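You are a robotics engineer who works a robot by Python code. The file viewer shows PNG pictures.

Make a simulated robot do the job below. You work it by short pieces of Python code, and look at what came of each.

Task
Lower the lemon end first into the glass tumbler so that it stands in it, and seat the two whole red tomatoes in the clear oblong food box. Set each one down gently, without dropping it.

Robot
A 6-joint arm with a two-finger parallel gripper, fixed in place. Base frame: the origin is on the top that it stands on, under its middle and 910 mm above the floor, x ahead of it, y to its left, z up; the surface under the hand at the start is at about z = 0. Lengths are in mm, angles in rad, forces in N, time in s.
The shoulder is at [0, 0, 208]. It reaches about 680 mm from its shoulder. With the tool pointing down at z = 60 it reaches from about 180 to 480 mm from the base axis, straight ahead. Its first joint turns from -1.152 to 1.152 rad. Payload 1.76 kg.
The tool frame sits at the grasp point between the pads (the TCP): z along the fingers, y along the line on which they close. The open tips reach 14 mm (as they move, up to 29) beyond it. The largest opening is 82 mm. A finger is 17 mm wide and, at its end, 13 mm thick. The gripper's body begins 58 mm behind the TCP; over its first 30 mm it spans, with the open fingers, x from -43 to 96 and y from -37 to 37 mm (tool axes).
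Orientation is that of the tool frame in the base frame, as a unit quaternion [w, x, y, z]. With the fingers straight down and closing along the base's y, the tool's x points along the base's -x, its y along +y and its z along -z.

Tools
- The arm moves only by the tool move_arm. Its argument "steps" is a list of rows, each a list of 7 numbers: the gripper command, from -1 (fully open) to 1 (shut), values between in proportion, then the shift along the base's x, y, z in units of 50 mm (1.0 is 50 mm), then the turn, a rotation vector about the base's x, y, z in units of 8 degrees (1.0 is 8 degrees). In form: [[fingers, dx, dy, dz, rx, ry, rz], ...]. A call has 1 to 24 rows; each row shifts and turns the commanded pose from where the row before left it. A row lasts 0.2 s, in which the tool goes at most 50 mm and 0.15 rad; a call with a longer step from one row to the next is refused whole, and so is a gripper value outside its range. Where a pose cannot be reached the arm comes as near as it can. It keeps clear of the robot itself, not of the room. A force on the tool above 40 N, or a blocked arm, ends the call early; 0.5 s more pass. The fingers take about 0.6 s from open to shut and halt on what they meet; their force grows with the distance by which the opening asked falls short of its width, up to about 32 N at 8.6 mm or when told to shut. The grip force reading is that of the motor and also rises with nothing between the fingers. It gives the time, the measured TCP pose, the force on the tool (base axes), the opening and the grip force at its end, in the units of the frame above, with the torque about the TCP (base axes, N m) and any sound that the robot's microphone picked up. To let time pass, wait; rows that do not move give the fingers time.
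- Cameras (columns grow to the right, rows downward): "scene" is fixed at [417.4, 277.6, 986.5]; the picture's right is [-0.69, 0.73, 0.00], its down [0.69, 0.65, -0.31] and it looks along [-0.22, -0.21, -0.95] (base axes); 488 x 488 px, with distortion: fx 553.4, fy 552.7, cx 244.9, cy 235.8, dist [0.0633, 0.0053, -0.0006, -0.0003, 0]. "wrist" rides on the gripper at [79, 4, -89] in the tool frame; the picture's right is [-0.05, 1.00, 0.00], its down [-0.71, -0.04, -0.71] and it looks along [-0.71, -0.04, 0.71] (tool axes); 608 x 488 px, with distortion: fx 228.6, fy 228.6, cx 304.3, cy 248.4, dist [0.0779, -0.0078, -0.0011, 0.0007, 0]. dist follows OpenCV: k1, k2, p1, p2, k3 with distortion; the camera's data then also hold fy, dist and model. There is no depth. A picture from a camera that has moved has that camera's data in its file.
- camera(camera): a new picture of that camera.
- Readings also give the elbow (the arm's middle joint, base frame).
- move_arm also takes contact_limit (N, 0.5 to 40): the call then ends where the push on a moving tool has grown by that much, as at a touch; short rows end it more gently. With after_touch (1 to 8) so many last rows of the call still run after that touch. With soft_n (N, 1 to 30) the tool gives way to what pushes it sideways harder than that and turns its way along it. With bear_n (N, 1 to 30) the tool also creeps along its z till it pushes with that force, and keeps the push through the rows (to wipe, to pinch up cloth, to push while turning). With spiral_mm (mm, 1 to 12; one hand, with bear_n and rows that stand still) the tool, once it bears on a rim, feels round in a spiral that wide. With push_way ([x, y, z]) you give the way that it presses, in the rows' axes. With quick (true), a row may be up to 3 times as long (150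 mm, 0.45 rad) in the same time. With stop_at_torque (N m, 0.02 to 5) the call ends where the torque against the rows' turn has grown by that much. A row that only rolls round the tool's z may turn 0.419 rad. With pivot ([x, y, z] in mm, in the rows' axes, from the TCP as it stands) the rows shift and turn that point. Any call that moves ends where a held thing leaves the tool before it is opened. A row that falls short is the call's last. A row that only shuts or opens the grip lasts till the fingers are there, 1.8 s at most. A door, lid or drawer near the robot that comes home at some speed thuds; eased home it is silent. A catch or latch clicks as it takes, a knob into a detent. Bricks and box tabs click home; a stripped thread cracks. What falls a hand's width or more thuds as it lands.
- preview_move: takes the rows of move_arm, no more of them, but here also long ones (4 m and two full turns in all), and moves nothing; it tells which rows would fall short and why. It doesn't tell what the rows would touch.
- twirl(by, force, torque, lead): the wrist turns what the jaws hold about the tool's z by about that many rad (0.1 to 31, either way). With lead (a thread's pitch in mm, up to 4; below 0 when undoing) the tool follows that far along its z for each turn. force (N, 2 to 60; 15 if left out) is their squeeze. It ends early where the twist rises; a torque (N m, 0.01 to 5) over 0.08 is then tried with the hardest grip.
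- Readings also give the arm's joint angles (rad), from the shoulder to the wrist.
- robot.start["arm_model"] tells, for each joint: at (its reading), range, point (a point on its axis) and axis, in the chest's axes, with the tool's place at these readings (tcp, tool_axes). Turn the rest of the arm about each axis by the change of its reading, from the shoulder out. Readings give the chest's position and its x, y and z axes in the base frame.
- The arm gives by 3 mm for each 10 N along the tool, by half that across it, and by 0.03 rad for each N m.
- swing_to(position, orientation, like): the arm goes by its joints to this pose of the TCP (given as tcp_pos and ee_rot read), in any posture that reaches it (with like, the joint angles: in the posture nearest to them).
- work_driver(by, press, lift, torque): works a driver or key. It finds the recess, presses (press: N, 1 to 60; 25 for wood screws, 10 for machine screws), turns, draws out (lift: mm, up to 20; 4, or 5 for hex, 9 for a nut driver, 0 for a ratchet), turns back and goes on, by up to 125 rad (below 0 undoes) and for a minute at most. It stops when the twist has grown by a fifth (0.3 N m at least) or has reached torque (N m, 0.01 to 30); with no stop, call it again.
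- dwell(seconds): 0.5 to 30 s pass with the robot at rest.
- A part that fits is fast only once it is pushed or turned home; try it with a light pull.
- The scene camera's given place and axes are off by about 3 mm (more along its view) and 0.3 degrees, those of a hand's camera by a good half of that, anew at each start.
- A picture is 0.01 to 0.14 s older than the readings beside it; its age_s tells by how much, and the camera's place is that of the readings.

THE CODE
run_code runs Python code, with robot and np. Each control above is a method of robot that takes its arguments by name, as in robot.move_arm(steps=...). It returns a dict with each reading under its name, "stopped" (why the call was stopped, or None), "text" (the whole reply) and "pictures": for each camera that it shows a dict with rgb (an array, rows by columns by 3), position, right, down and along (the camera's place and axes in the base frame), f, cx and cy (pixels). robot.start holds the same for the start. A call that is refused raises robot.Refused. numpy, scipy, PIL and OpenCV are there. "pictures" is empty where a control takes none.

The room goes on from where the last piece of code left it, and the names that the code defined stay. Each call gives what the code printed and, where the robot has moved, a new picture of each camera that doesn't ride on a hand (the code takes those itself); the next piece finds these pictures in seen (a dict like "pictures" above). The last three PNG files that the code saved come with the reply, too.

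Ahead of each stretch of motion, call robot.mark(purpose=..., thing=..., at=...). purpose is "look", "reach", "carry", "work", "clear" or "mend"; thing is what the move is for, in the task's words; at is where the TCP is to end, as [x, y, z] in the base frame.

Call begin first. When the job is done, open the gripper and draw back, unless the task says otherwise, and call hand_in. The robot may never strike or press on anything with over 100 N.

Request:
begin()

```text
The code runs in /workdir/runs/start0.
time_s: 0.0
tcp_pos: [294.9, -24.8, 283.2]
ee_rot: [0.0, 0.0, 1.0, 0.0]
contact_force: [-0.1, -0.7, 0.0]
moment: [0.0, -0.04, 0.02]
grip_width: 81.6
gripper_force: 0.0
joint angles: [0.084, 0.108, 0.0, 1.389, -0.01, 1.644, -0.073]
elbow: [49.3, -5.8, 433.4]
chest position: [0.1, 0.0, 207.3]
chest axes: [[1.0, 0.0004, 0.0], [-0.0004, 1.0, 0.0], [0.0, 0.0, 1.0]]
at 0 s; pictures: scene
```

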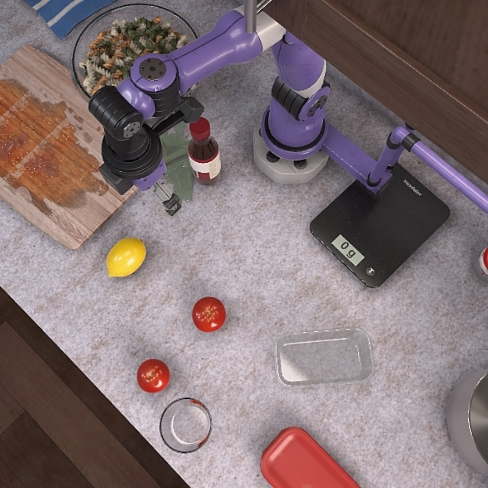

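```python
import cv2
from PIL import Image
print(robot.start.keys())
print(robot.start['arm_model'])
s=robot.camera(camera='scene'); w=robot.camera(camera='wrist')
print(s['text']); print(w['text'])
S=s['pictures']['scene']; W=w['pictures']['wrist']
print({k:v for k,v in S.items() if k!='rgb'});print({k:v for k,v in W.items() if k!='rgb'})
def save(p,name,k=2,crop=None):
    a=p['rgb'] if isinstance(p,dict) else p
    if crop: a=a[crop[1]:crop[3],crop[0]:crop[2]]
    Image.fromarray(cv2.resize(np.ascontiguousarray(a).astype(np.uint8),None,fx=k,fy=k,interpolation=cv2.INTER_CUBIC)).save(name)
save(S,'s.png',2);save(W,'w.png',2);save(S,'s2.png',4,(90,220,400,470))
```

```text
dict_keys(['stopped', 'text', 'time_s', 'tcp_pos', 'ee_rot', 'contact_force', 'moment', 'grip_width', 'gripper_force', 'joint angles', 'elbow', 'chest position', 'chest axes', 'pictures', 'arm_model'])
{'at': [0.08325, 0.10786, 0.0, 1.38963, -0.01012, 1.6434, -0.07365], 'range': [[-1.11701, 1.11701], [-1.46608, 2.05949], [0.0, 0.0], [0.03491, 2.56563], [-1.46608, 1.46608], [-2.00713, 2.00713], [-3.00197, 3.00197]], 'point': [[0.0, 0.0, -108.0], [0.0, 0.0, 0.0], [7.4, -0.6, 68.7], [49.3, -4.1, 226.4], [244.3, -20.4, 265.6], [295.6, -24.1, 269.4], [295.6, -24.2, 208.4]], 'axis': [[0.0, 0.0, -1.0], [0.0832, 0.9965, 0.0], [0.0, 0.0, 0.0], [0.0832, 0.9965, 0.0], [0.0729, -0.0061, -0.9973], [0.0732, 0.9973, -0.0007], [0.0006, -0.0008, -1.0]], 'slides': [False, False, False, False, False, False, False], 'tcp': [295.7, -24.3, 75.0], 'tool_axes': [[-1.0, -0.0004, -0.0006], [-0.0004, 1.0, -0.0008], [0.0006, -0.0008, -1.0]]}
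taken
taken
{'position': array([417.4, 277.6, 986.5]), 'right': array([-0.6877,  0.726 ,  0.    ]), 'down': array([ 0.6909,  0.6545, -0.3069]), 'along': array([-0.2228, -0.2111, -0.9517]), 'f': 553.4, 'cx': 244.9, 'cy': 235.8, 'fy': 552.7, 'dist': array([ 0.0633,  0.0053, -0.0006, -0.0003,  0.    ]), 'model': 'radial', 'age_s': 0.054}
{'position': array([215.1, -20. , 371.7]), 'right': array([ 0.0536,  0.9985, -0.001 ]), 'down': array([ 0.7061, -0.0372,  0.7072]), 'along': array([ 0.7061, -0.0386, -0.7071]), 'f': 228.6, 'cx': 304.3, 'cy': 248.4, 'fy': 228.6, 'dist': array([ 0.0779, -0.0078, -0.0011,  0.0007,  0.    ]), 'model': 'radial', 'age_s': 0.051}
at 0 s; pictures: s.png, w.png, s2.png
```

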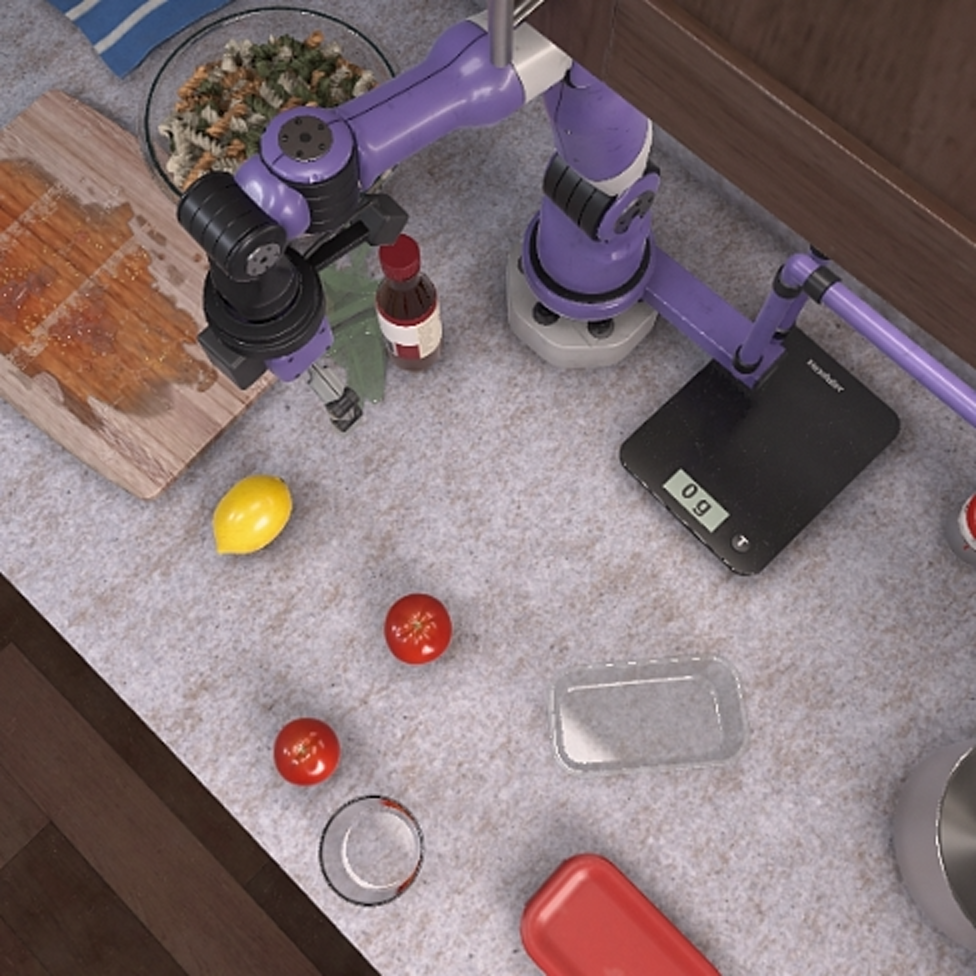

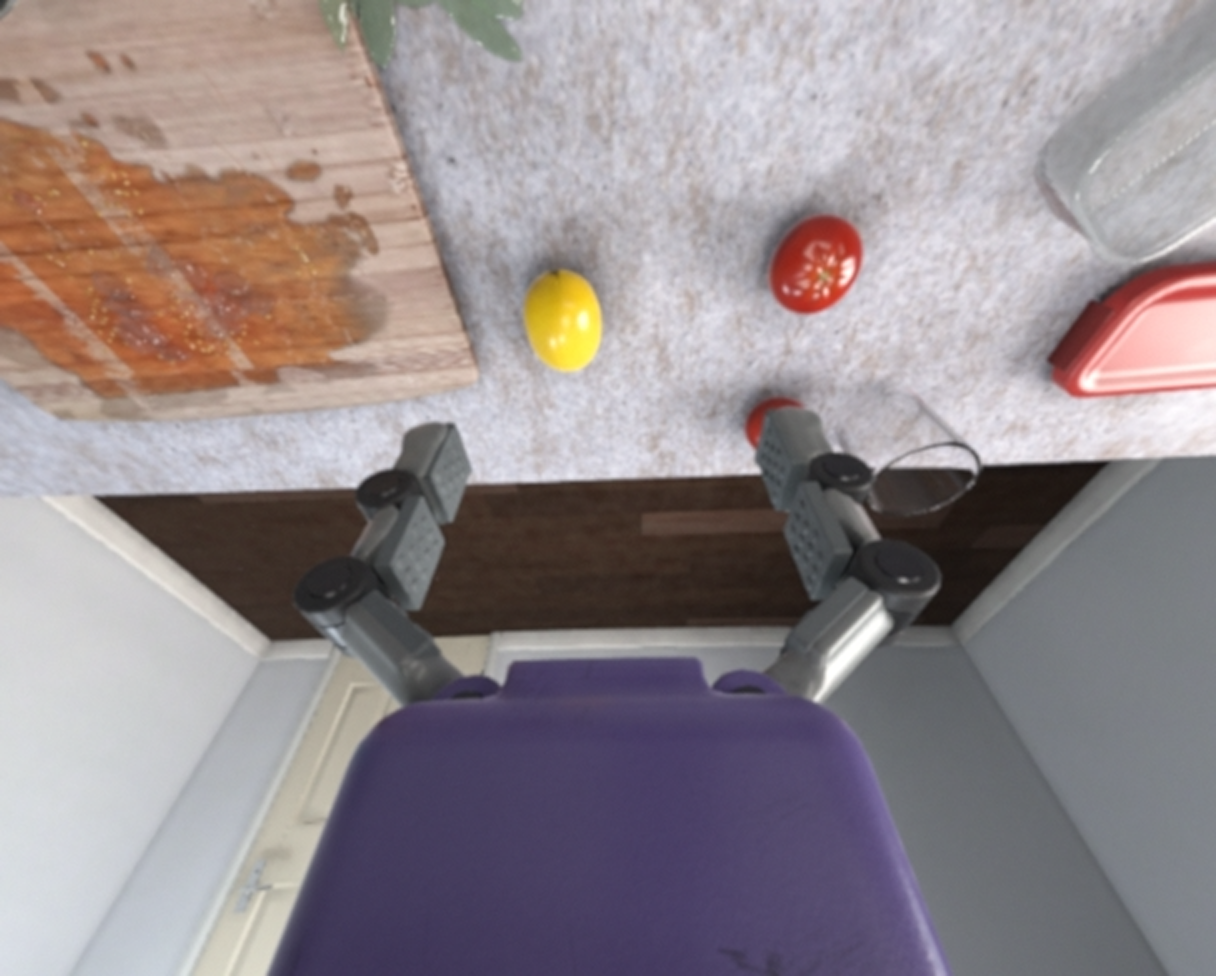

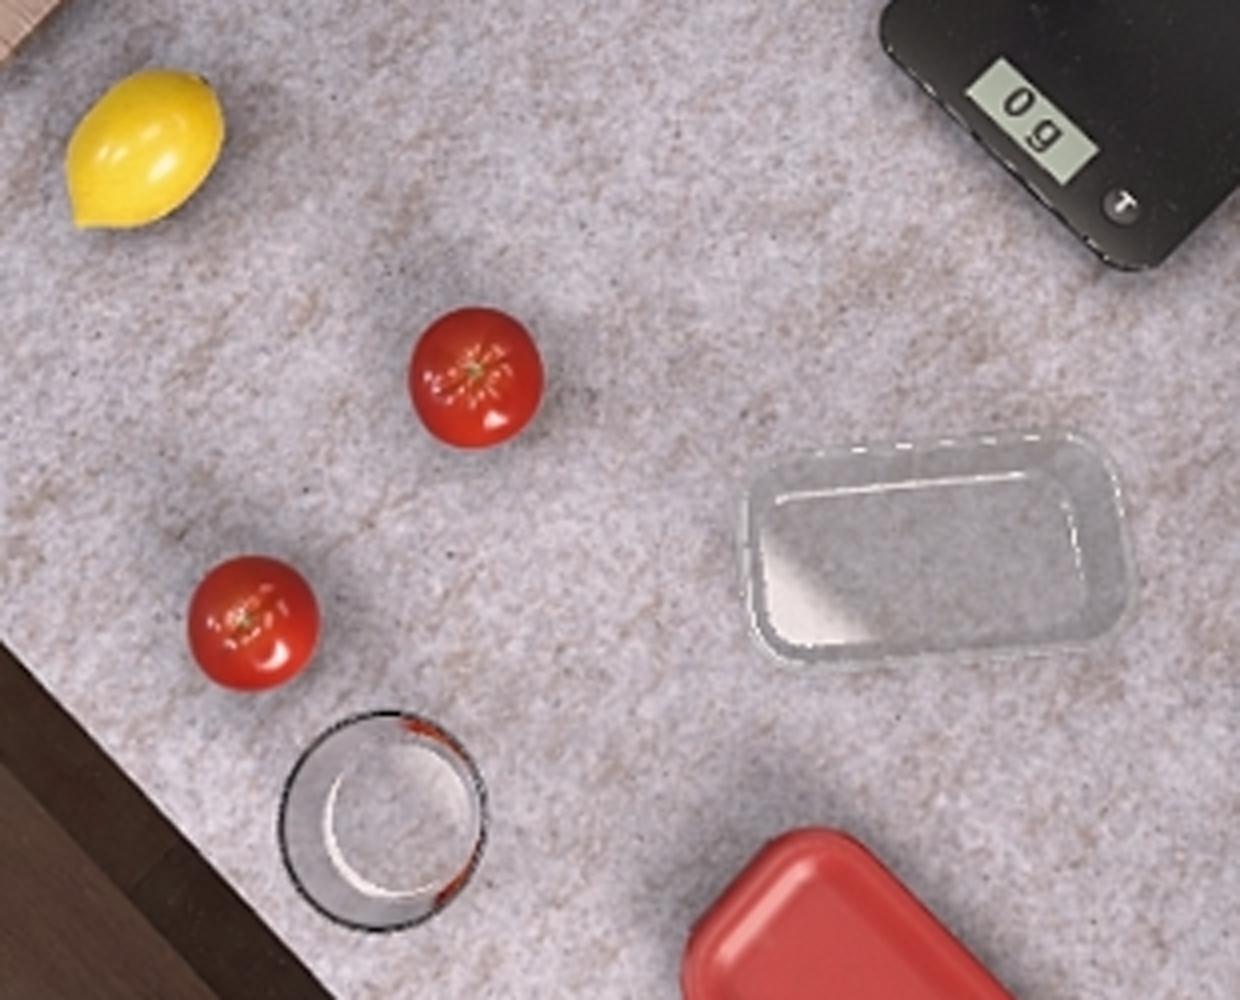

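```python
def avg(cam,n=8):
    ps=[robot.camera(camera=cam)['pictures'][cam] for _ in range(n)]
    p=dict(ps[-1]); p['rgb']=np.mean([q['rgb'].astype(float) for q in ps],0).round().astype(np.uint8); return p
S=avg('scene');W=avg('wrist')
S0,W0=S,W
def K(p): return np.array([[p['f'],0,p['cx']],[0,p['fy'],p['cy']],[0,0,1.]])
def Rm(p): return np.array([p['right'],p['down'],p['along']])
def ray(p,uv):
    uv=np.array(uv,float).reshape(-1,1,2)
    n=cv2.undistortPointsIter(uv,K(p),np.array(p['dist']),None,None,(3,50,1e-9)).reshape(-1,2)
    d=np.c_[n,np.ones(len(n))]@Rm(p); return d/np.linalg.norm(d,axis=1)[:,None]
def onz(p,uv,z):
    d=ray(p,uv); o=np.array(p['position']); return o+d*((z-o[2])/d[:,2])[:,None]
def proj(p,X):
    c=(np.array(X,float).reshape(-1,3)-p['position'])@Rm(p).T
    return cv2.projectPoints(c,np.zeros(3),np.zeros(3),K(p),np.array(p['dist']))[0].reshape(-1,2)
def tri(*a):
    A=np.zeros((3,3));b=np.zeros(3)
    for p,uv in a:
        d=ray(p,uv)[0];M=np.eye(3)-np.outer(d,d);A+=M;b+=M@p['position']
    X=np.linalg.solve(A,b);return X,[ (proj(p,X)[0]-uv).round(1) for p,uv in a]
np.set_printoptions(precision=2,suppress=True)
print('lemon',tri((S,(126,257)),(W,(281,160))))
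print('t1',tri((S,(208.6,314)),(W,(407.5,131.5))))
print('glass',tri((S,(185.5,425)),(W,(461,239))))
print(onz(S,[(153,375.5)],25))
save(S,'a.png',10,(140,380,230,470));save(W,'b.png',8,(390,180,510,280));save(S,'c.png',8,(260,310,390,400))
```

```text
lemon (array([368.52, -64.16,  23.59]), [array([-0.3, -0.1]), array([ 0.2, -0.2])])
t1 (array([340.08, 116.75,  24.12]), [array([-0.2,  0. ]), array([ 0.1, -0.2])])
glass (array([490.14, 221.15,  87.99]), [array([-0.3, -0. ]), array([ 0.2, -0.2])])
[[477.63 122.07  25.  ]]
at 0 s; pictures: a.png, b.png, c.png
```

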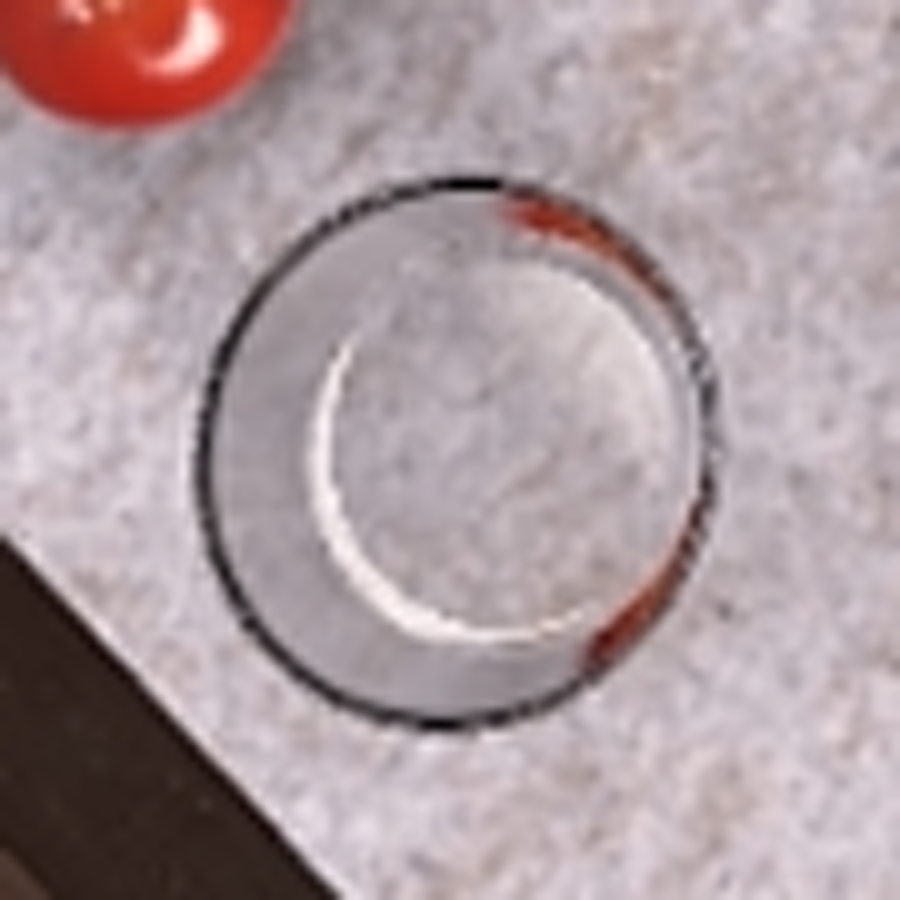

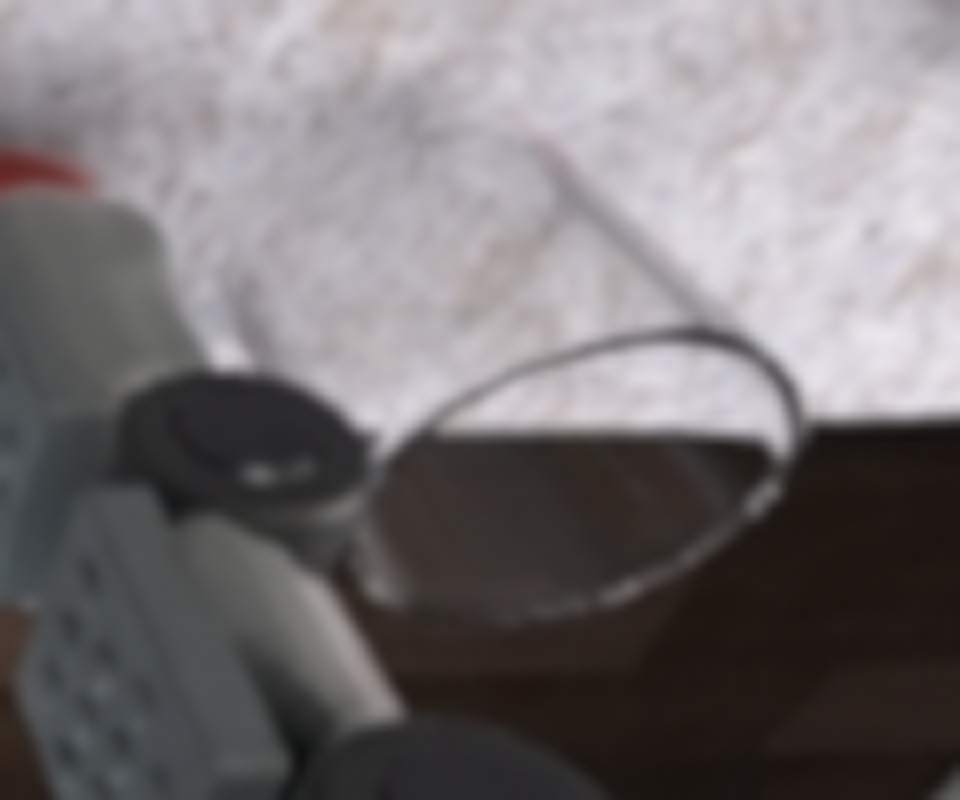

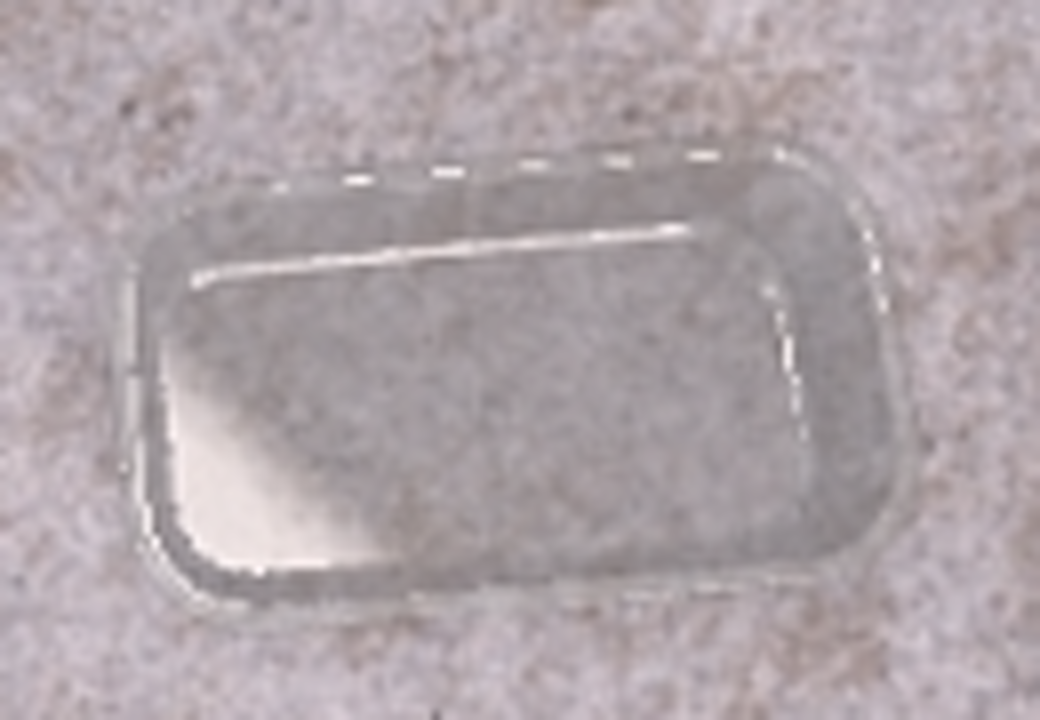

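```python
from scipy.optimize import least_squares
from scipy.spatial.transform import Rotation as Rot
def un(pts,k,o): return (np.array(pts,float)+.5)/k-.5+np.array(o)
rs=un([(470,183),(330,222),(240,325),(202,470),(243,620),(330,700),(445,724),(580,683),(670,595),(712,460),(690,340),(620,240)],10,(140,380))
rw=un([(690,334),(600,346),(500,378),(430,425),(770,368),(797,430),(762,502),(690,560),(610,598),(500,615),(390,597)],8,(390,180))
def f(x):
    return np.concatenate([np.linalg.norm(onz(p,u,x[2])[:,:2]-x[:2],axis=1)-x[3] for p,u in((S,rs),(W,rw))])
r=least_squares(f,[490,221,88,40]);print('rim',r.x,r.fun)
bs=un([(340,360),(320,460),(350,555),(420,620),(500,637),(570,620),(670,420),(640,330),(560,265)],10,(140,380))
for z in (0,5,10,15,20):
    P=onz(S,bs,z); q=least_squares(lambda x:np.linalg.norm(P[:,:2]-x[:2],axis=1)-x[2],[490,221,30]);print(z,q.x)
# fruit contours
def contour(p,seed,col,k=4):
    a=cv2.resize(p['rgb'],None,fx=k,fy=k,interpolation=cv2.INTER_CUBIC).astype(float)
    if col=='y': m=((a[...,0]+a[...,1])/2-a[...,2])>65
    else: m=(a[...,0]-(a[...,1]+a[...,2])/2)>52
    m=m.astype(np.uint8)
    cs,_=cv2.findContours(m,cv2.RETR_EXTERNAL,cv2.CHAIN_APPROX_NONE)
    c=[c for c in cs if cv2.pointPolygonTest(c,(seed[0]*k,seed[1]*k),False)>0][0][:,0]
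    return (c[::4]+.5)/k-.5
def ellres(p,uv,c,ax,a,b):
    ax=ax/np.linalg.norm(ax)
    M=np.eye(3)/b+np.outer(ax,ax)*(1/a-1/b)
    o=M@(p['position']-c);d=ray(p,uv)@M;d/=np.linalg.norm(d,axis=1)[:,None]
    return (np.linalg.norm(np.cross(o,d),axis=1)-1)*b
cl=[(S,contour(S,(126,257),'y')),(W,contour(W,(281,160),'y'))]
r=least_squares(lambda x:np.concatenate([ellres(p,u,x[:3],np.array([np.cos(x[3]),np.sin(x[3]),0]),x[4],x[5]) for p,u in cl]),[368,-64,25,0,38,28],loss='soft_l1');print('lemon',r.x,np.std(r.fun))
P=onz(S,cl[0][1],r.x[2]);print(P.min(0),P.max(0),P[P[:,0].argmax()],P[P[:,0].argmin()])
ct=[(S,contour(S,(208,314),'r')),(W,contour(W,(407,131),'r'))]
r=least_squares(lambda x:np.concatenate([ellres(p,u,x[:3],np.array([0,0,1.]),x[3],x[4]) for p,u in ct]),[340,116,25,25,28]);print('t1',r.x,np.std(r.fun))
c2=contour(S,(153,375),'r')
r=least_squares(lambda x:ellres(S,c2,np.array([x[0],x[1],25]),np.array([0,0,1.]),25,x[2]),[470,116,28]);print('t2',r.x,np.std(r.fun))
save(S,'a.png',12,(95,225,160,290));save(W,'b.png',10,(245,120,320,200));save(W,'c.png',6,(490,0,608,150))
```

```text
rim [490.22 220.15  91.23  38.58] [ 0.14 -0.11 -1.14 -1.06 -0.26 -0.03 -0.36  0.12  1.07  1.32  0.82  0.69
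  0.12 -0.34  0.78  0.14 -2.21 -1.98 -0.64  0.42  1.35 -0.06  1.21]
0 [491.58 219.34  29.71]
5 [491.21 219.64  29.56]
10 [490.83 219.93  29.41]
15 [490.45 220.23  29.26]
20 [490.08 220.52  29.11]
lemon [368.89 -63.33  26.76   0.04  38.3   28.75] 1.1342480560803427
[329.1  -94.68  26.76] [412.58 -32.88  26.76] [412.58 -60.61  26.76] [329.1  -65.85  26.76]
t1 [341.46 116.82  26.26  21.41  29.71] 1.1487930662924053
t2 [477.74 122.29  27.64] 0.5702865858863054
at 0 s; pictures: a.png, b.png, c.png
```

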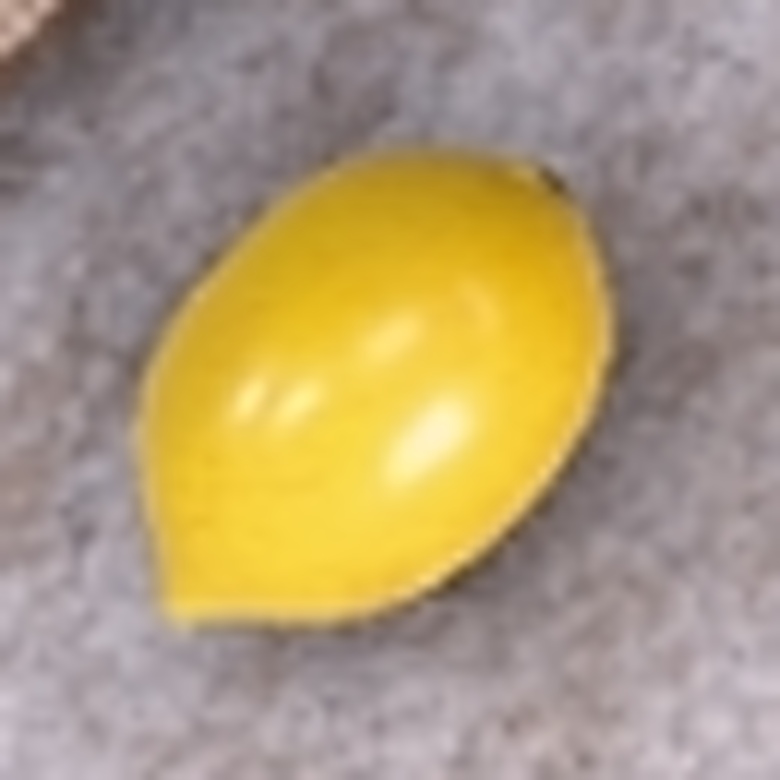

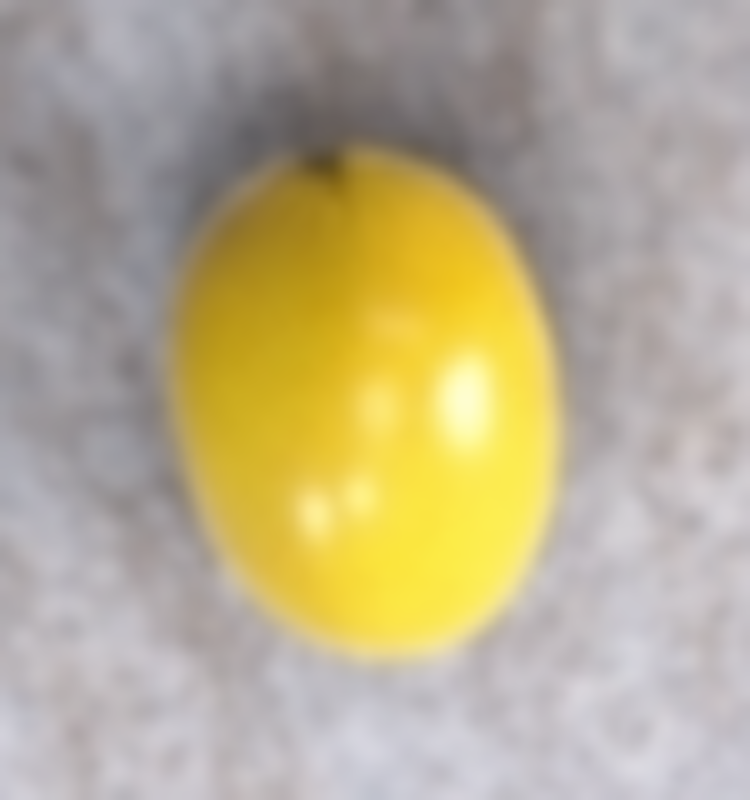

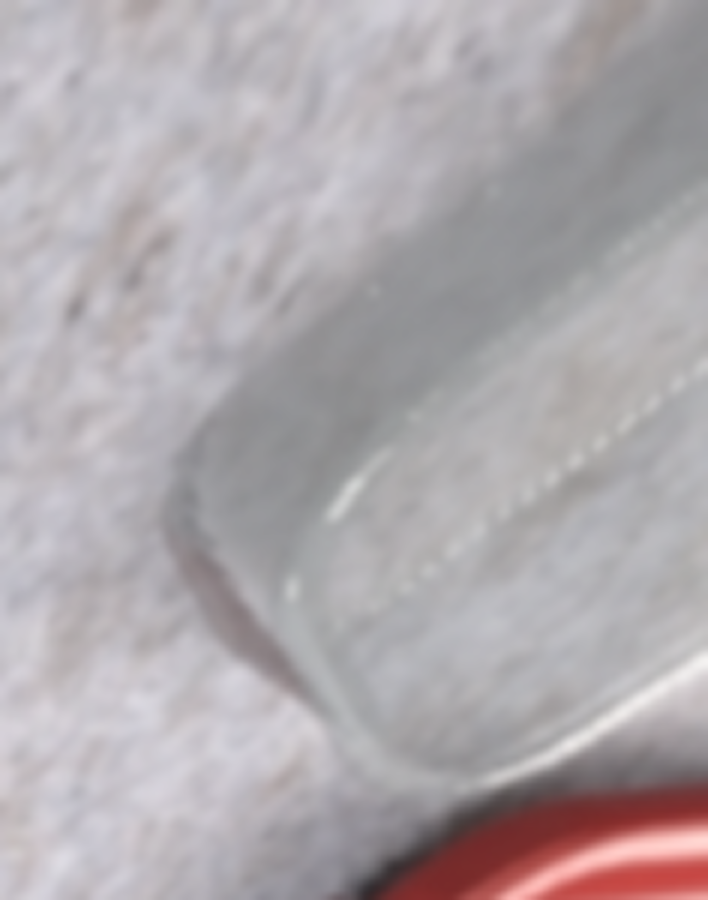

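```python
st=robot.start
def RofQ(q): return Rot.from_quat([q[1],q[2],q[3],q[0]])
def toolview(p,pos,R,x,name,yr=(-80,80),zr=(-70,50),k=8):
    ys=np.arange(yr[0],yr[1],1/k);zs=np.arange(zr[0],zr[1],1/k)
    Y,Z=np.meshgrid(ys,zs);P=np.c_[np.full(Y.size,x),Y.ravel(),Z.ravel()]
    c=(R.apply(P)+pos-p['position'])@Rm(p).T
    u=c[:,0]/c[:,2];v=c[:,1]/c[:,2];r2=u*u+v*v;k1,k2,p1,p2,_=p['dist'];g=1+k1*r2+k2*r2*r2
    U=(u*g+2*p1*u*v+p2*(r2+2*u*u))*p['f']+p['cx'];V=(v*g+p1*(r2+2*v*v)+2*p2*u*v)*p['fy']+p['cy']
    im=cv2.remap(p['rgb'],U.reshape(Y.shape).astype(np.float32),V.reshape(Y.shape).astype(np.float32),cv2.INTER_CUBIC)
    ov=im.copy()
    for y in range(yr[0],yr[1],10):
        cv2.line(ov,((y-yr[0])*k,0),((y-yr[0])*k,im.shape[0]),(0,255,255),1);cv2.putText(ov,str(y),((y-yr[0])*k+2,12),0,.45,(255,0,0),1)
    for z in range(zr[0],zr[1],10):
        cv2.line(ov,(0,(z-zr[0])*k),(im.shape[1],(z-zr[0])*k),(0,255,255),1);cv2.putText(ov,str(z),(2,(z-zr[0])*k-2),0,.45,(255,0,0),1)
    Image.fromarray(cv2.addWeighted(im,.5,ov,.5,0)).save(name)
toolview(W,np.array(st['tcp_pos']),RofQ(st['ee_rot']),8.5,'a.png')
save(W,'b.png',8,(360,190,480,320))
save(S,'c.png',8,(85,80,235,230))
print('bottle base',onz(S,[(207,174)],0),'cap',[onz(S,[(199.5,125)],z) for z in (140,160,180,200)])
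print('board corners',onz(S,[(75,249),(137,190)],15))
print('leaves',onz(S,[(189,200),(192,170),(170,135)],3))
print('box rim corner',tri((S,un((175,575),8,(260,310))),(W,un((470,780),6,(490,0)))))
for z in (45,55,65):
  print(z,onz(S,un([(360,181),(700,156),(410,598),(790,580),(130,290),(140,500),(870,240),(900,440)],8,(260,310)),z)[:,:2].tolist())
  print(onz(W,un([(420,415),(690,195),(540,752),(700,660),(300,650),(360,745)],6,(490,0)),z)[:,:2].tolist())
```

```text
bottle base [[145.45 -81.37   0.  ]] cap [array([[ 127.8 , -103.85,  140.  ]]), array([[134.64, -94.83, 160.  ]]), array([[141.49, -85.82, 180.  ]]), array([[148.33, -76.81, 200.  ]])]
board corners [[ 420.91 -144.87   15.  ]
 [ 264.08 -148.47   15.  ]]
leaves [[ 208.31  -67.21    3.  ]
 [ 160.27 -107.28    3.  ]
 [ 136.82 -192.15    3.  ]]
box rim corner (array([340.58, 284.76,  63.91]), [array([-0.5,  0.2]), array([ 0.8, -0.7])])
45 [[252.0178458156103, 259.68908556789194], [198.639126738323, 308.11397972287904], [308.5057613767682, 323.10746416436416], [252.19639195942332, 376.8510482535254], [302.18148469007804, 239.79744189541913], [332.23826174584457, 270.0259119814132], [187.5691690267839, 345.06957630546515], [215.00956006019993, 375.4118265332653]]
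[[284.8879333931839, 249.09690135027478], [260.0033302847843, 269.66941592171565], [344.75189030137017, 312.37033040044383], [330.34409221898795, 328.4340417999893], [320.7368832544965, 253.8040101365092], [339.7914584380059, 276.97661453271917]]
55 [[253.77442737890703, 259.87932363939603], [200.96266230137851, 307.7898800975696], [309.6623650796172, 322.6241135094054], [253.95107712182985, 375.79686824021127], [303.40526074222805, 240.198956054788], [333.14279428173575, 270.1063590129436], [190.01028247312715, 344.35295839462646], [217.15921953911442, 374.3729329960028]]
[[282.751786059447, 240.86008159666983], [258.62887879152487, 260.8028895696582], [340.78335983606956, 302.1967665681682], [326.81657179600086, 317.76878187345153], [317.5034310581544, 245.42310991806693], [335.9747624343939, 267.88642125041986]]
65 [[255.53100894220378, 260.0695617109001], [203.28619786443403, 307.46578047226024], [310.8189687824662, 322.1407628544467], [255.7057622842364, 374.74268822689714], [304.629036794378, 240.60047021415687], [334.0473268176269, 270.18680604447394], [192.4513959194704, 343.6363404837877], [219.30887901802893, 373.3340394587403]]
[[280.61563872571014, 232.62326184306482], [257.25442729826545, 251.93636321760079], [336.81482937076896, 292.0232027358926], [323.28905137301376, 307.1035219469137], [314.26997886181226, 237.0422096996246], [332.1580664307818, 258.7962279681205]]
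at 0 s; pictures: a.png, b.png, c.png
```

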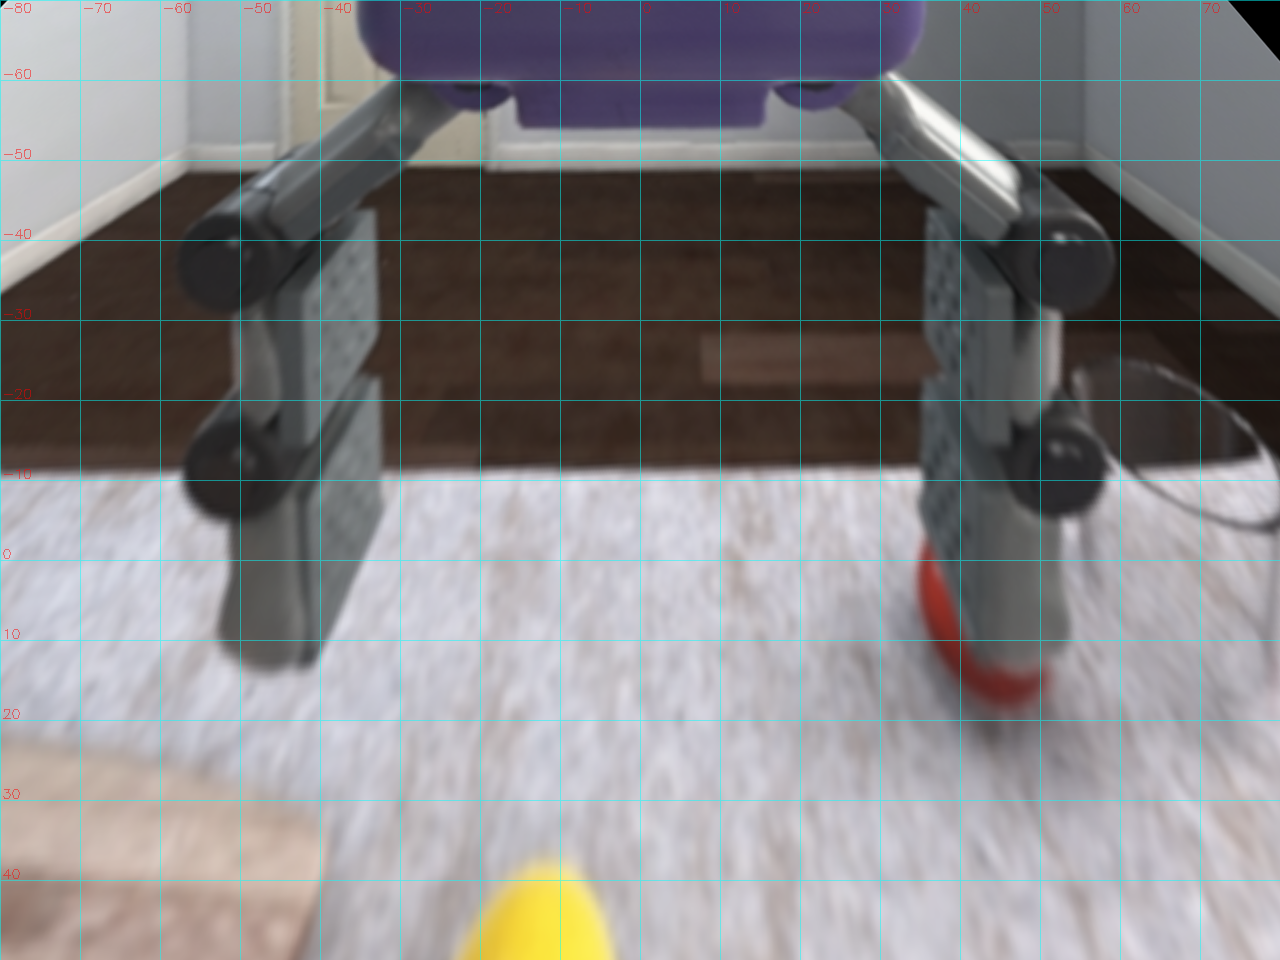

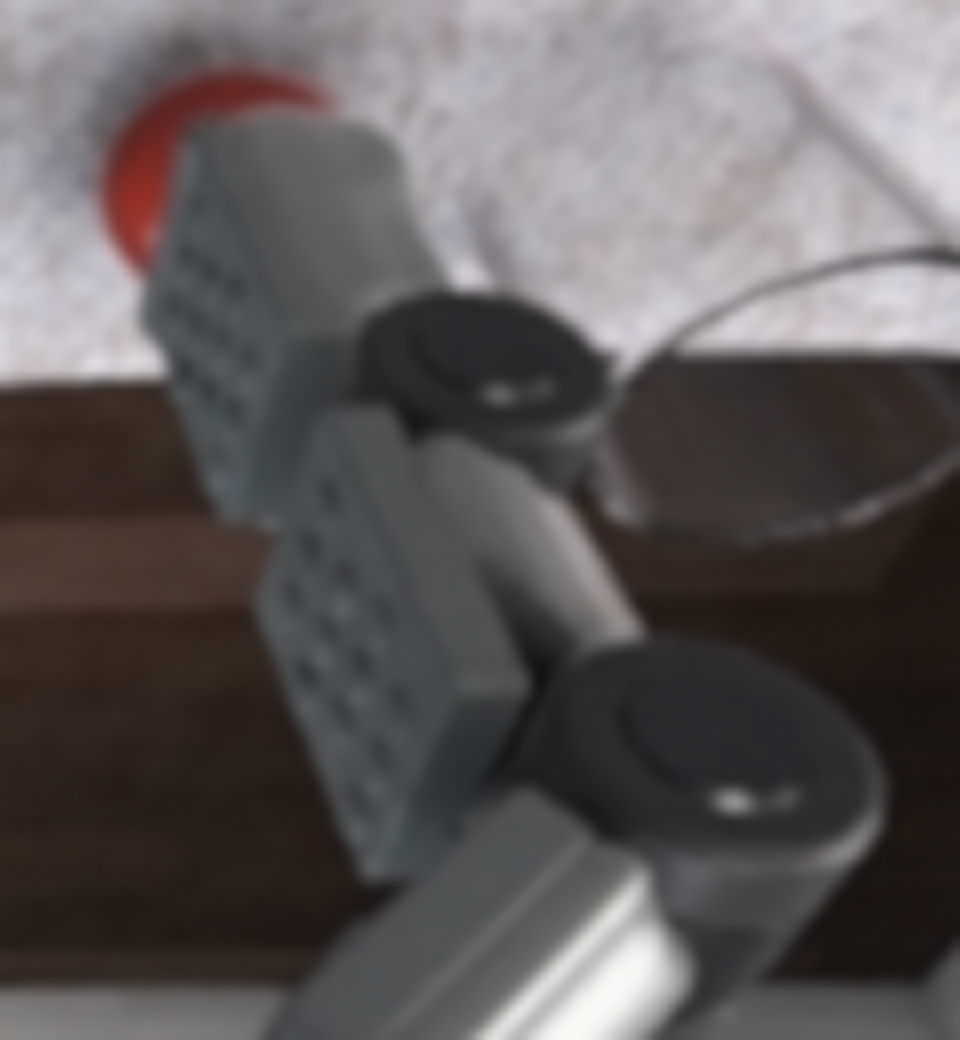

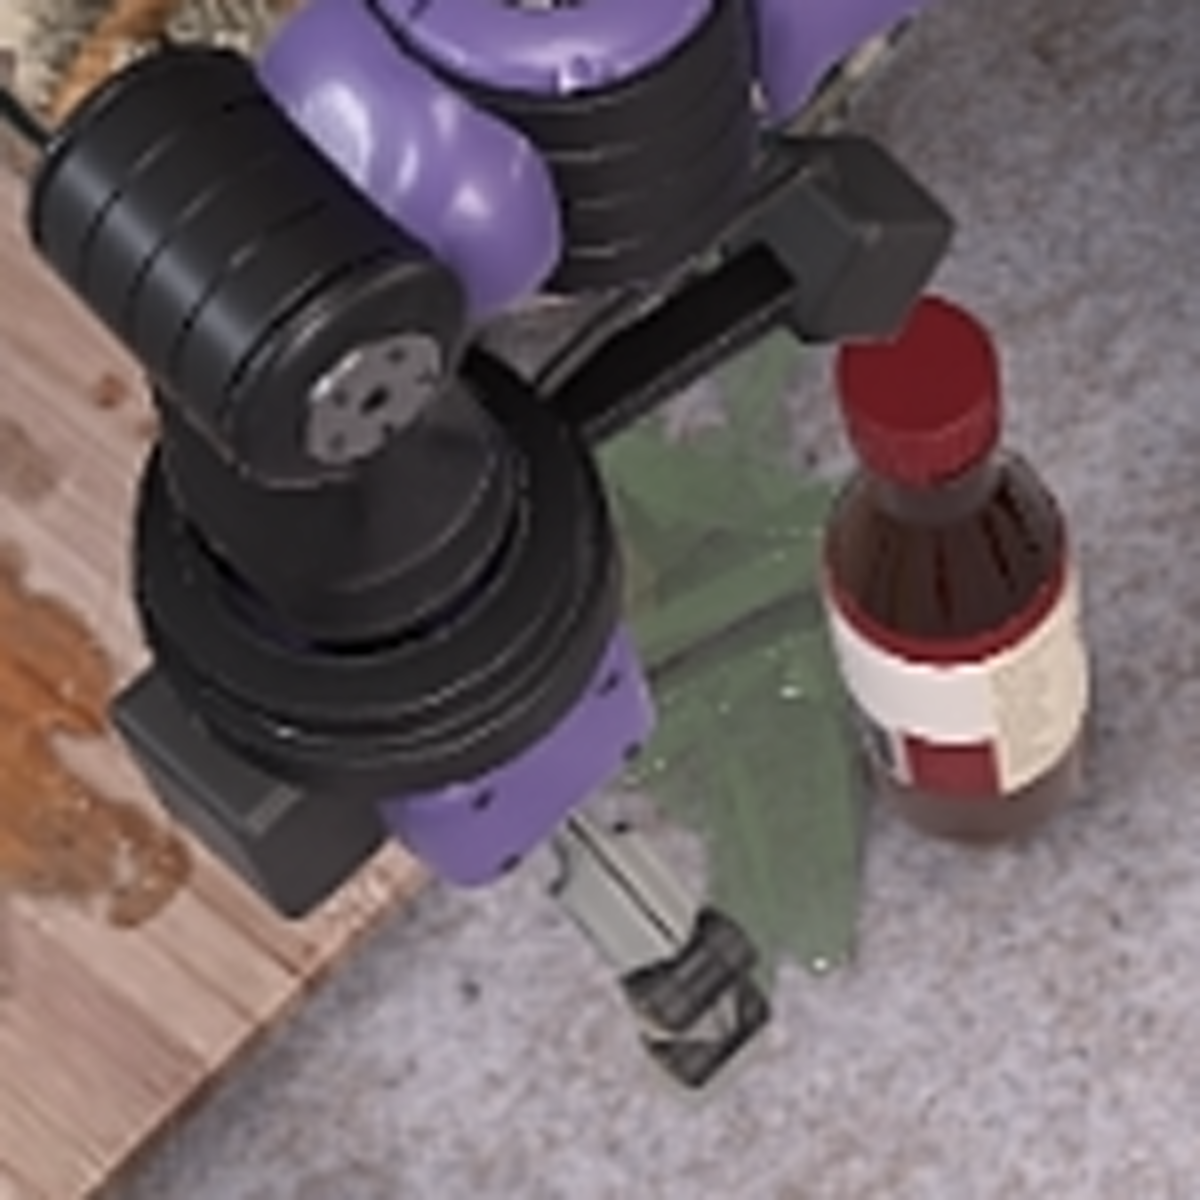

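```python
def contour(p,seed,col,k=4,th=None):
    a=cv2.resize(p['rgb'],None,fx=k,fy=k,interpolation=cv2.INTER_CUBIC).astype(float)
    if col=='y': m=((a[...,0]+a[...,1])/2-a[...,2])/((a[...,0]+a[...,1])/2+10)>(th or .45)
    else: m=(a[...,0]-(a[...,1]+a[...,2])/2)/(a[...,0]+10)>(th or .42)
    cs,_=cv2.findContours(m.astype(np.uint8),cv2.RETR_EXTERNAL,cv2.CHAIN_APPROX_NONE)
    c=[c for c in cs if cv2.pointPolygonTest(c,(float(seed[0]*k),float(seed[1]*k)),False)>0][0][:,0]
    return (c[::2]+.5)/k-.5
cl=[(S0,contour(S0,(126,257),'y')),(W0,contour(W0,(281,160),'y'))]
r=least_squares(lambda x:np.concatenate([ellres(p,u,x[:3],np.array([np.cos(x[3]),np.sin(x[3]),0]),x[4],x[5]) for p,u in cl]),[368,-64,25,0,38,28],loss='soft_l1');print('lemon',r.x,np.std(r.fun))
c=r.x[:3];ax=np.array([np.cos(.07),np.sin(.07),0])
v=c-S0['position'];n=v-ax*(v@ax);n/=np.linalg.norm(n);e=np.cross(n,ax)
d=ray(S0,cl[0][1]);P=S0['position']+d*((v@n)/(d@n))[:,None]-c
A,B=P@ax,P@e
print(A.min(),A.max())
for a in range(-36,44,4):
    m=abs(A-a)<1.2
    print(a,round(B[m&(B>0)].mean(),1),round(B[m&(B<0)].mean(),1),round(B[m&(B>0)].mean()-B[m&(B<0)].mean(),1))
am=robot.start['arm_model'];CH=np.array(robot.start['chest position'])
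q0=np.array(am['at']);PT=np.array(am['point']);AX=np.array(am['axis']);RG=np.array(am['range'])
J=[0,1,3,4,5,6]
def fk(q,full=False):
    R=np.eye(3);t=np.zeros(3);T={}
    for j in J:
        Rj=Rot.from_rotvec(AX[j]/np.linalg.norm(AX[j])*(q[j]-q0[j])).as_matrix()
        t=t+R@(PT[j]-Rj@PT[j]);R=R@Rj;T[j]=(R,t+CH)
    p=R@np.array(am['tcp'])+t+CH;Rt=Rot.from_matrix(R@np.array(am['tool_axes']).T)
    return (p,Rt,T) if full else (p,Rt)
def ik(p,R,qs):
    def f(x):
        q=np.zeros(7);q[J]=x;a,b=fk(q);return np.r_[a-p,200*(b*R.inv()).as_rotvec(),.05*(x-qs[J])]
    r=least_squares(f,np.clip(qs[J],RG[J,0]+1e-4,RG[J,1]-1e-4),bounds=(RG[J,0],RG[J,1]));q=np.zeros(7);q[J]=r.x;return q,np.linalg.norm(r.fun[:6])
def cyl(c,a,r,h0,h1,n=24,m=2):
    a=np.array(a,float);a/=np.linalg.norm(a);u=np.cross(a,[.3,.5,.8]);u/=np.linalg.norm(u);v=np.cross(a,u);t=np.linspace(0,2*np.pi,n,endpoint=False)
    return np.concatenate([np.array(c)+a*h+r*(np.outer(np.cos(t),u)+np.outer(np.sin(t),v)) for h in np.linspace(h0,h1,m)])
def overlay(p,sets,name,k=4,crop=None):
    crop=crop or (0,0,p['rgb'].shape[1],p['rgb'].shape[0])
    im=cv2.resize(np.ascontiguousarray(p['rgb'][crop[1]:crop[3],crop[0]:crop[2]]),None,fx=k,fy=k,interpolation=cv2.INTER_CUBIC)
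    cols=[(0,255,0),(0,255,255),(255,0,255),(255,128,0),(0,0,255),(255,255,255)]
    for i,X in enumerate(sets):
        for u in proj(p,X):
            u=(u-crop[:2]+.5)*k-.5
            if np.abs(u).max()<1e4: cv2.circle(im,(int(round(u[0])),int(round(u[1]))),2,cols[i%6],-1)
    Image.fromarray(im).save(name)
overlay(S0,[cyl(PT[5]+CH,AX[5],22,-33,33),cyl(PT[4]+CH,AX[4],26,-33,33),cyl(PT[6]+CH,AX[6],38,0,25),np.r_[cyl([145,-81,0],[0,0,1],25,0,110),cyl([145,-81,0],[0,0,1],16,175,192)]],'a.png',6,(70,0,290,200))
```

```text
lemon [368.46 -63.91  25.33   0.05  37.87  27.87] 1.160455373788772
-40.594946026536945 43.11422799898404
-36 10.7 -10.1 20.8
-32 15.7 -16.4 32.2
-28 20.3 -20.2 40.5
-24 23.2 -23.6 46.8
-20 25.3 -24.9 50.2
-16 26.7 -26.0 52.7
-12 27.6 -27.1 54.7
-8 28.2 -27.7 55.8
-4 28.5 -28.3 56.7
0 28.5 -28.0 56.6
4 28.2 -27.9 56.2
8 27.7 -27.7 55.5
12 27.1 -28.1 55.2
16 25.9 -25.0 51.0
20 24.3 -23.9 48.2
24 22.1 -21.7 43.8
28 18.4 -19.4 37.7
32 14.5 -15.2 29.7
36 9.1 -10.2 19.3
40 4.5 -5.3 9.8
at 0 s; pictures: a.png
```

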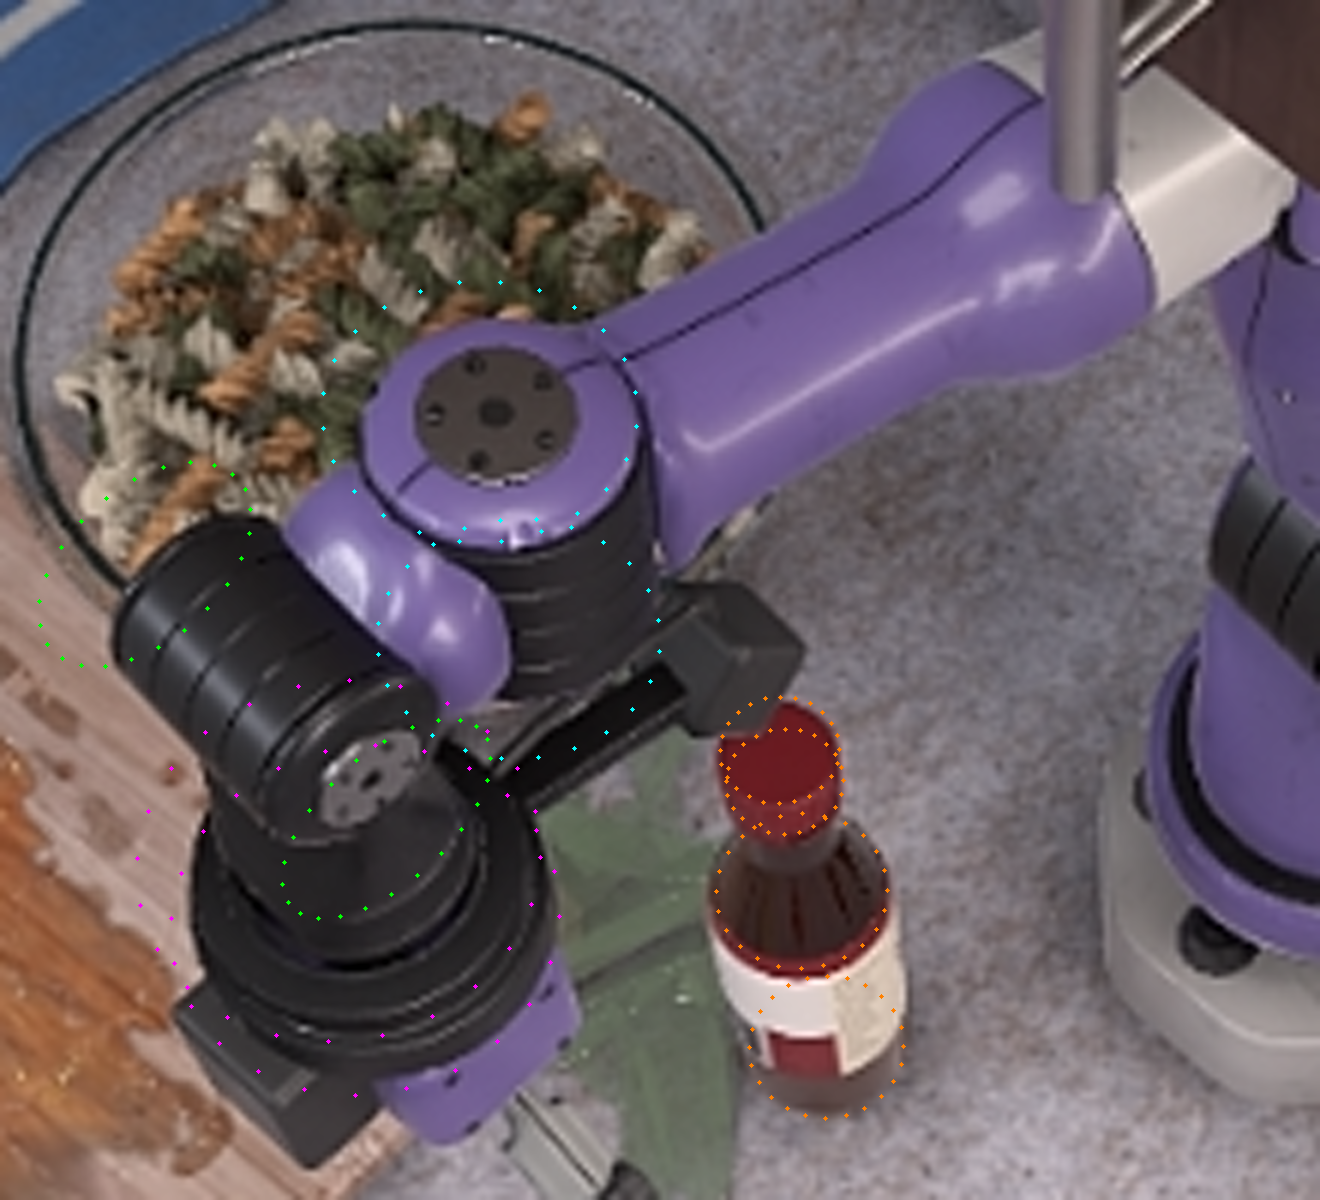

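```python
print('leaf',tri((S0,(188,200.5)),(W0,(259,29))),tri((S0,(180,209)),(W0,(259,29))))
kz=np.array([0,0,1.])
LC=np.array([368.5,-63.9,27.]);LA=np.array([np.cos(.06),np.sin(.06),0])
def Rpick(th):
    z=LA*np.cos(th)-kz*np.sin(th);y=np.cross(kz,LA);return Rot.from_matrix(np.c_[np.cross(y,z),y,z])
def armpts(q):
    p,R,T=fk(q,True);out={}
    def tf(j,X): return X@T[j][0].T+T[j][1]
    out['j6']=tf(4,cyl(PT[5],AX[5],22,-30,30,m=5));out['j5']=tf(3,cyl(PT[4],AX[4],25,-33,33,m=5))
    out['fore']=tf(3,cyl(PT[4],PT[4]-PT[5],26,0,190,m=20))
    out['flange']=R.apply(cyl([0,0,0],[0,0,1],40,-165,-60,m=10))+p
    out['cam']=R.apply([[x,y,z] for x in (65,100) for y in (-14,22) for z in (-112,-75)])+p
    return out
def bottle_d(X):
    r=np.linalg.norm(X[:,:2]-[145,-81],axis=1)
    return np.minimum(np.hypot(np.maximum(r-25,0),np.maximum(X[:,2]-150,0)),np.hypot(np.maximum(r-17,0),np.maximum(X[:,2]-200,0))).min()
CORN=np.array([-8.5,0,25.5]);G=np.array([490.2,220.3,91.5])
for th in (48,52,55,60):
    R=Rpick(np.radians(th));p=LC-23*LA-R.apply(CORN);q,e=ik(p,R,q0)
    print(th,p,q,round(e,2),{k:round(bottle_d(v)) for k,v in armpts(q).items()},armpts(q)['cam'][:,2].min())
th=np.radians(55)
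def Rplace(az,th=th):
    h=np.array([np.cos(az),np.sin(az),0]);z=h*np.sin(th)-kz*np.cos(th);x=h*np.cos(th)+kz*np.sin(th)
    return Rot.from_matrix(np.c_[x,np.cross(z,x),z])
print(Rplace(0).apply(Rpick(th).inv().apply(LA)))
for az in (-10,0,10,24,35,45,55):
  for s7 in (-2.8,2.8):
    R=Rplace(np.radians(az));p=G-10*kz-R.apply(CORN);q,e=ik(p,R,np.array([-.4,.7,0,1.6,0,0,s7]))
    if e<1: print(az,p,q,round(e,2))
```

```text
leaf (array([224.08, -60.1 ,  44.46]), [array([-4.6, -0.5]), array([ 5.5, -8.4])]) (array([230.84, -73.74, -13.82]), [array([-0.9, -0.1]), array([ 0.9, -1.5])])
48 [322.2  -66.68  40.26] [ 0.46  0.38  0.    2.46 -0.36 -0.34 -0.52] 0.0 {'j6': 4, 'j5': 0, 'fore': 23, 'flange': 13, 'cam': 5} 29.085448233302962
52 [323.18 -66.62  41.86] [ 0.42  0.35  0.    2.42 -0.29 -0.22 -0.45] 0.0 {'j6': 15, 'j5': 6, 'fore': 31, 'flange': 21, 'cam': 8} 39.395868426204345
55 [323.99 -66.57  43.01] [ 0.39  0.33  0.    2.38 -0.25 -0.13 -0.41] 0.0 {'j6': 24, 'j5': 13, 'fore': 37, 'flange': 28, 'cam': 10} 47.09179070255411
60 [325.47 -66.49  44.83] [ 0.35  0.32  0.    2.31 -0.2   0.02 -0.36] 0.0 {'j6': 40, 'j5': 29, 'fore': 48, 'flange': 43, 'cam': 15} 59.785600381403604
[-0. -0. -1.]
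-10 [474.43 223.08 103.09] [-0.75  0.9   0.    1.29  0.73  0.19 -2.65] 0.0
0 [474.19 220.3  103.09] [-0.68  0.79  0.    1.47  0.54  0.03 -2.73] 0.0
10 [474.43 217.52 103.09] [-0.58  0.72  0.    1.59  0.33 -0.09 -2.87] 0.0
35 [477.08 211.12 103.09] [-0.3   0.71  0.    1.62 -0.26 -0.12  2.93] 0.0
45 [478.88 208.98 103.09] [-0.2   0.77  0.    1.52 -0.47 -0.01  2.77] 0.0
55 [481.02 207.18 103.09] [-0.11  0.86  0.    1.36 -0.67  0.13  2.67] 0.0
at 0 s; pictures: none, as the robot has not moved
```

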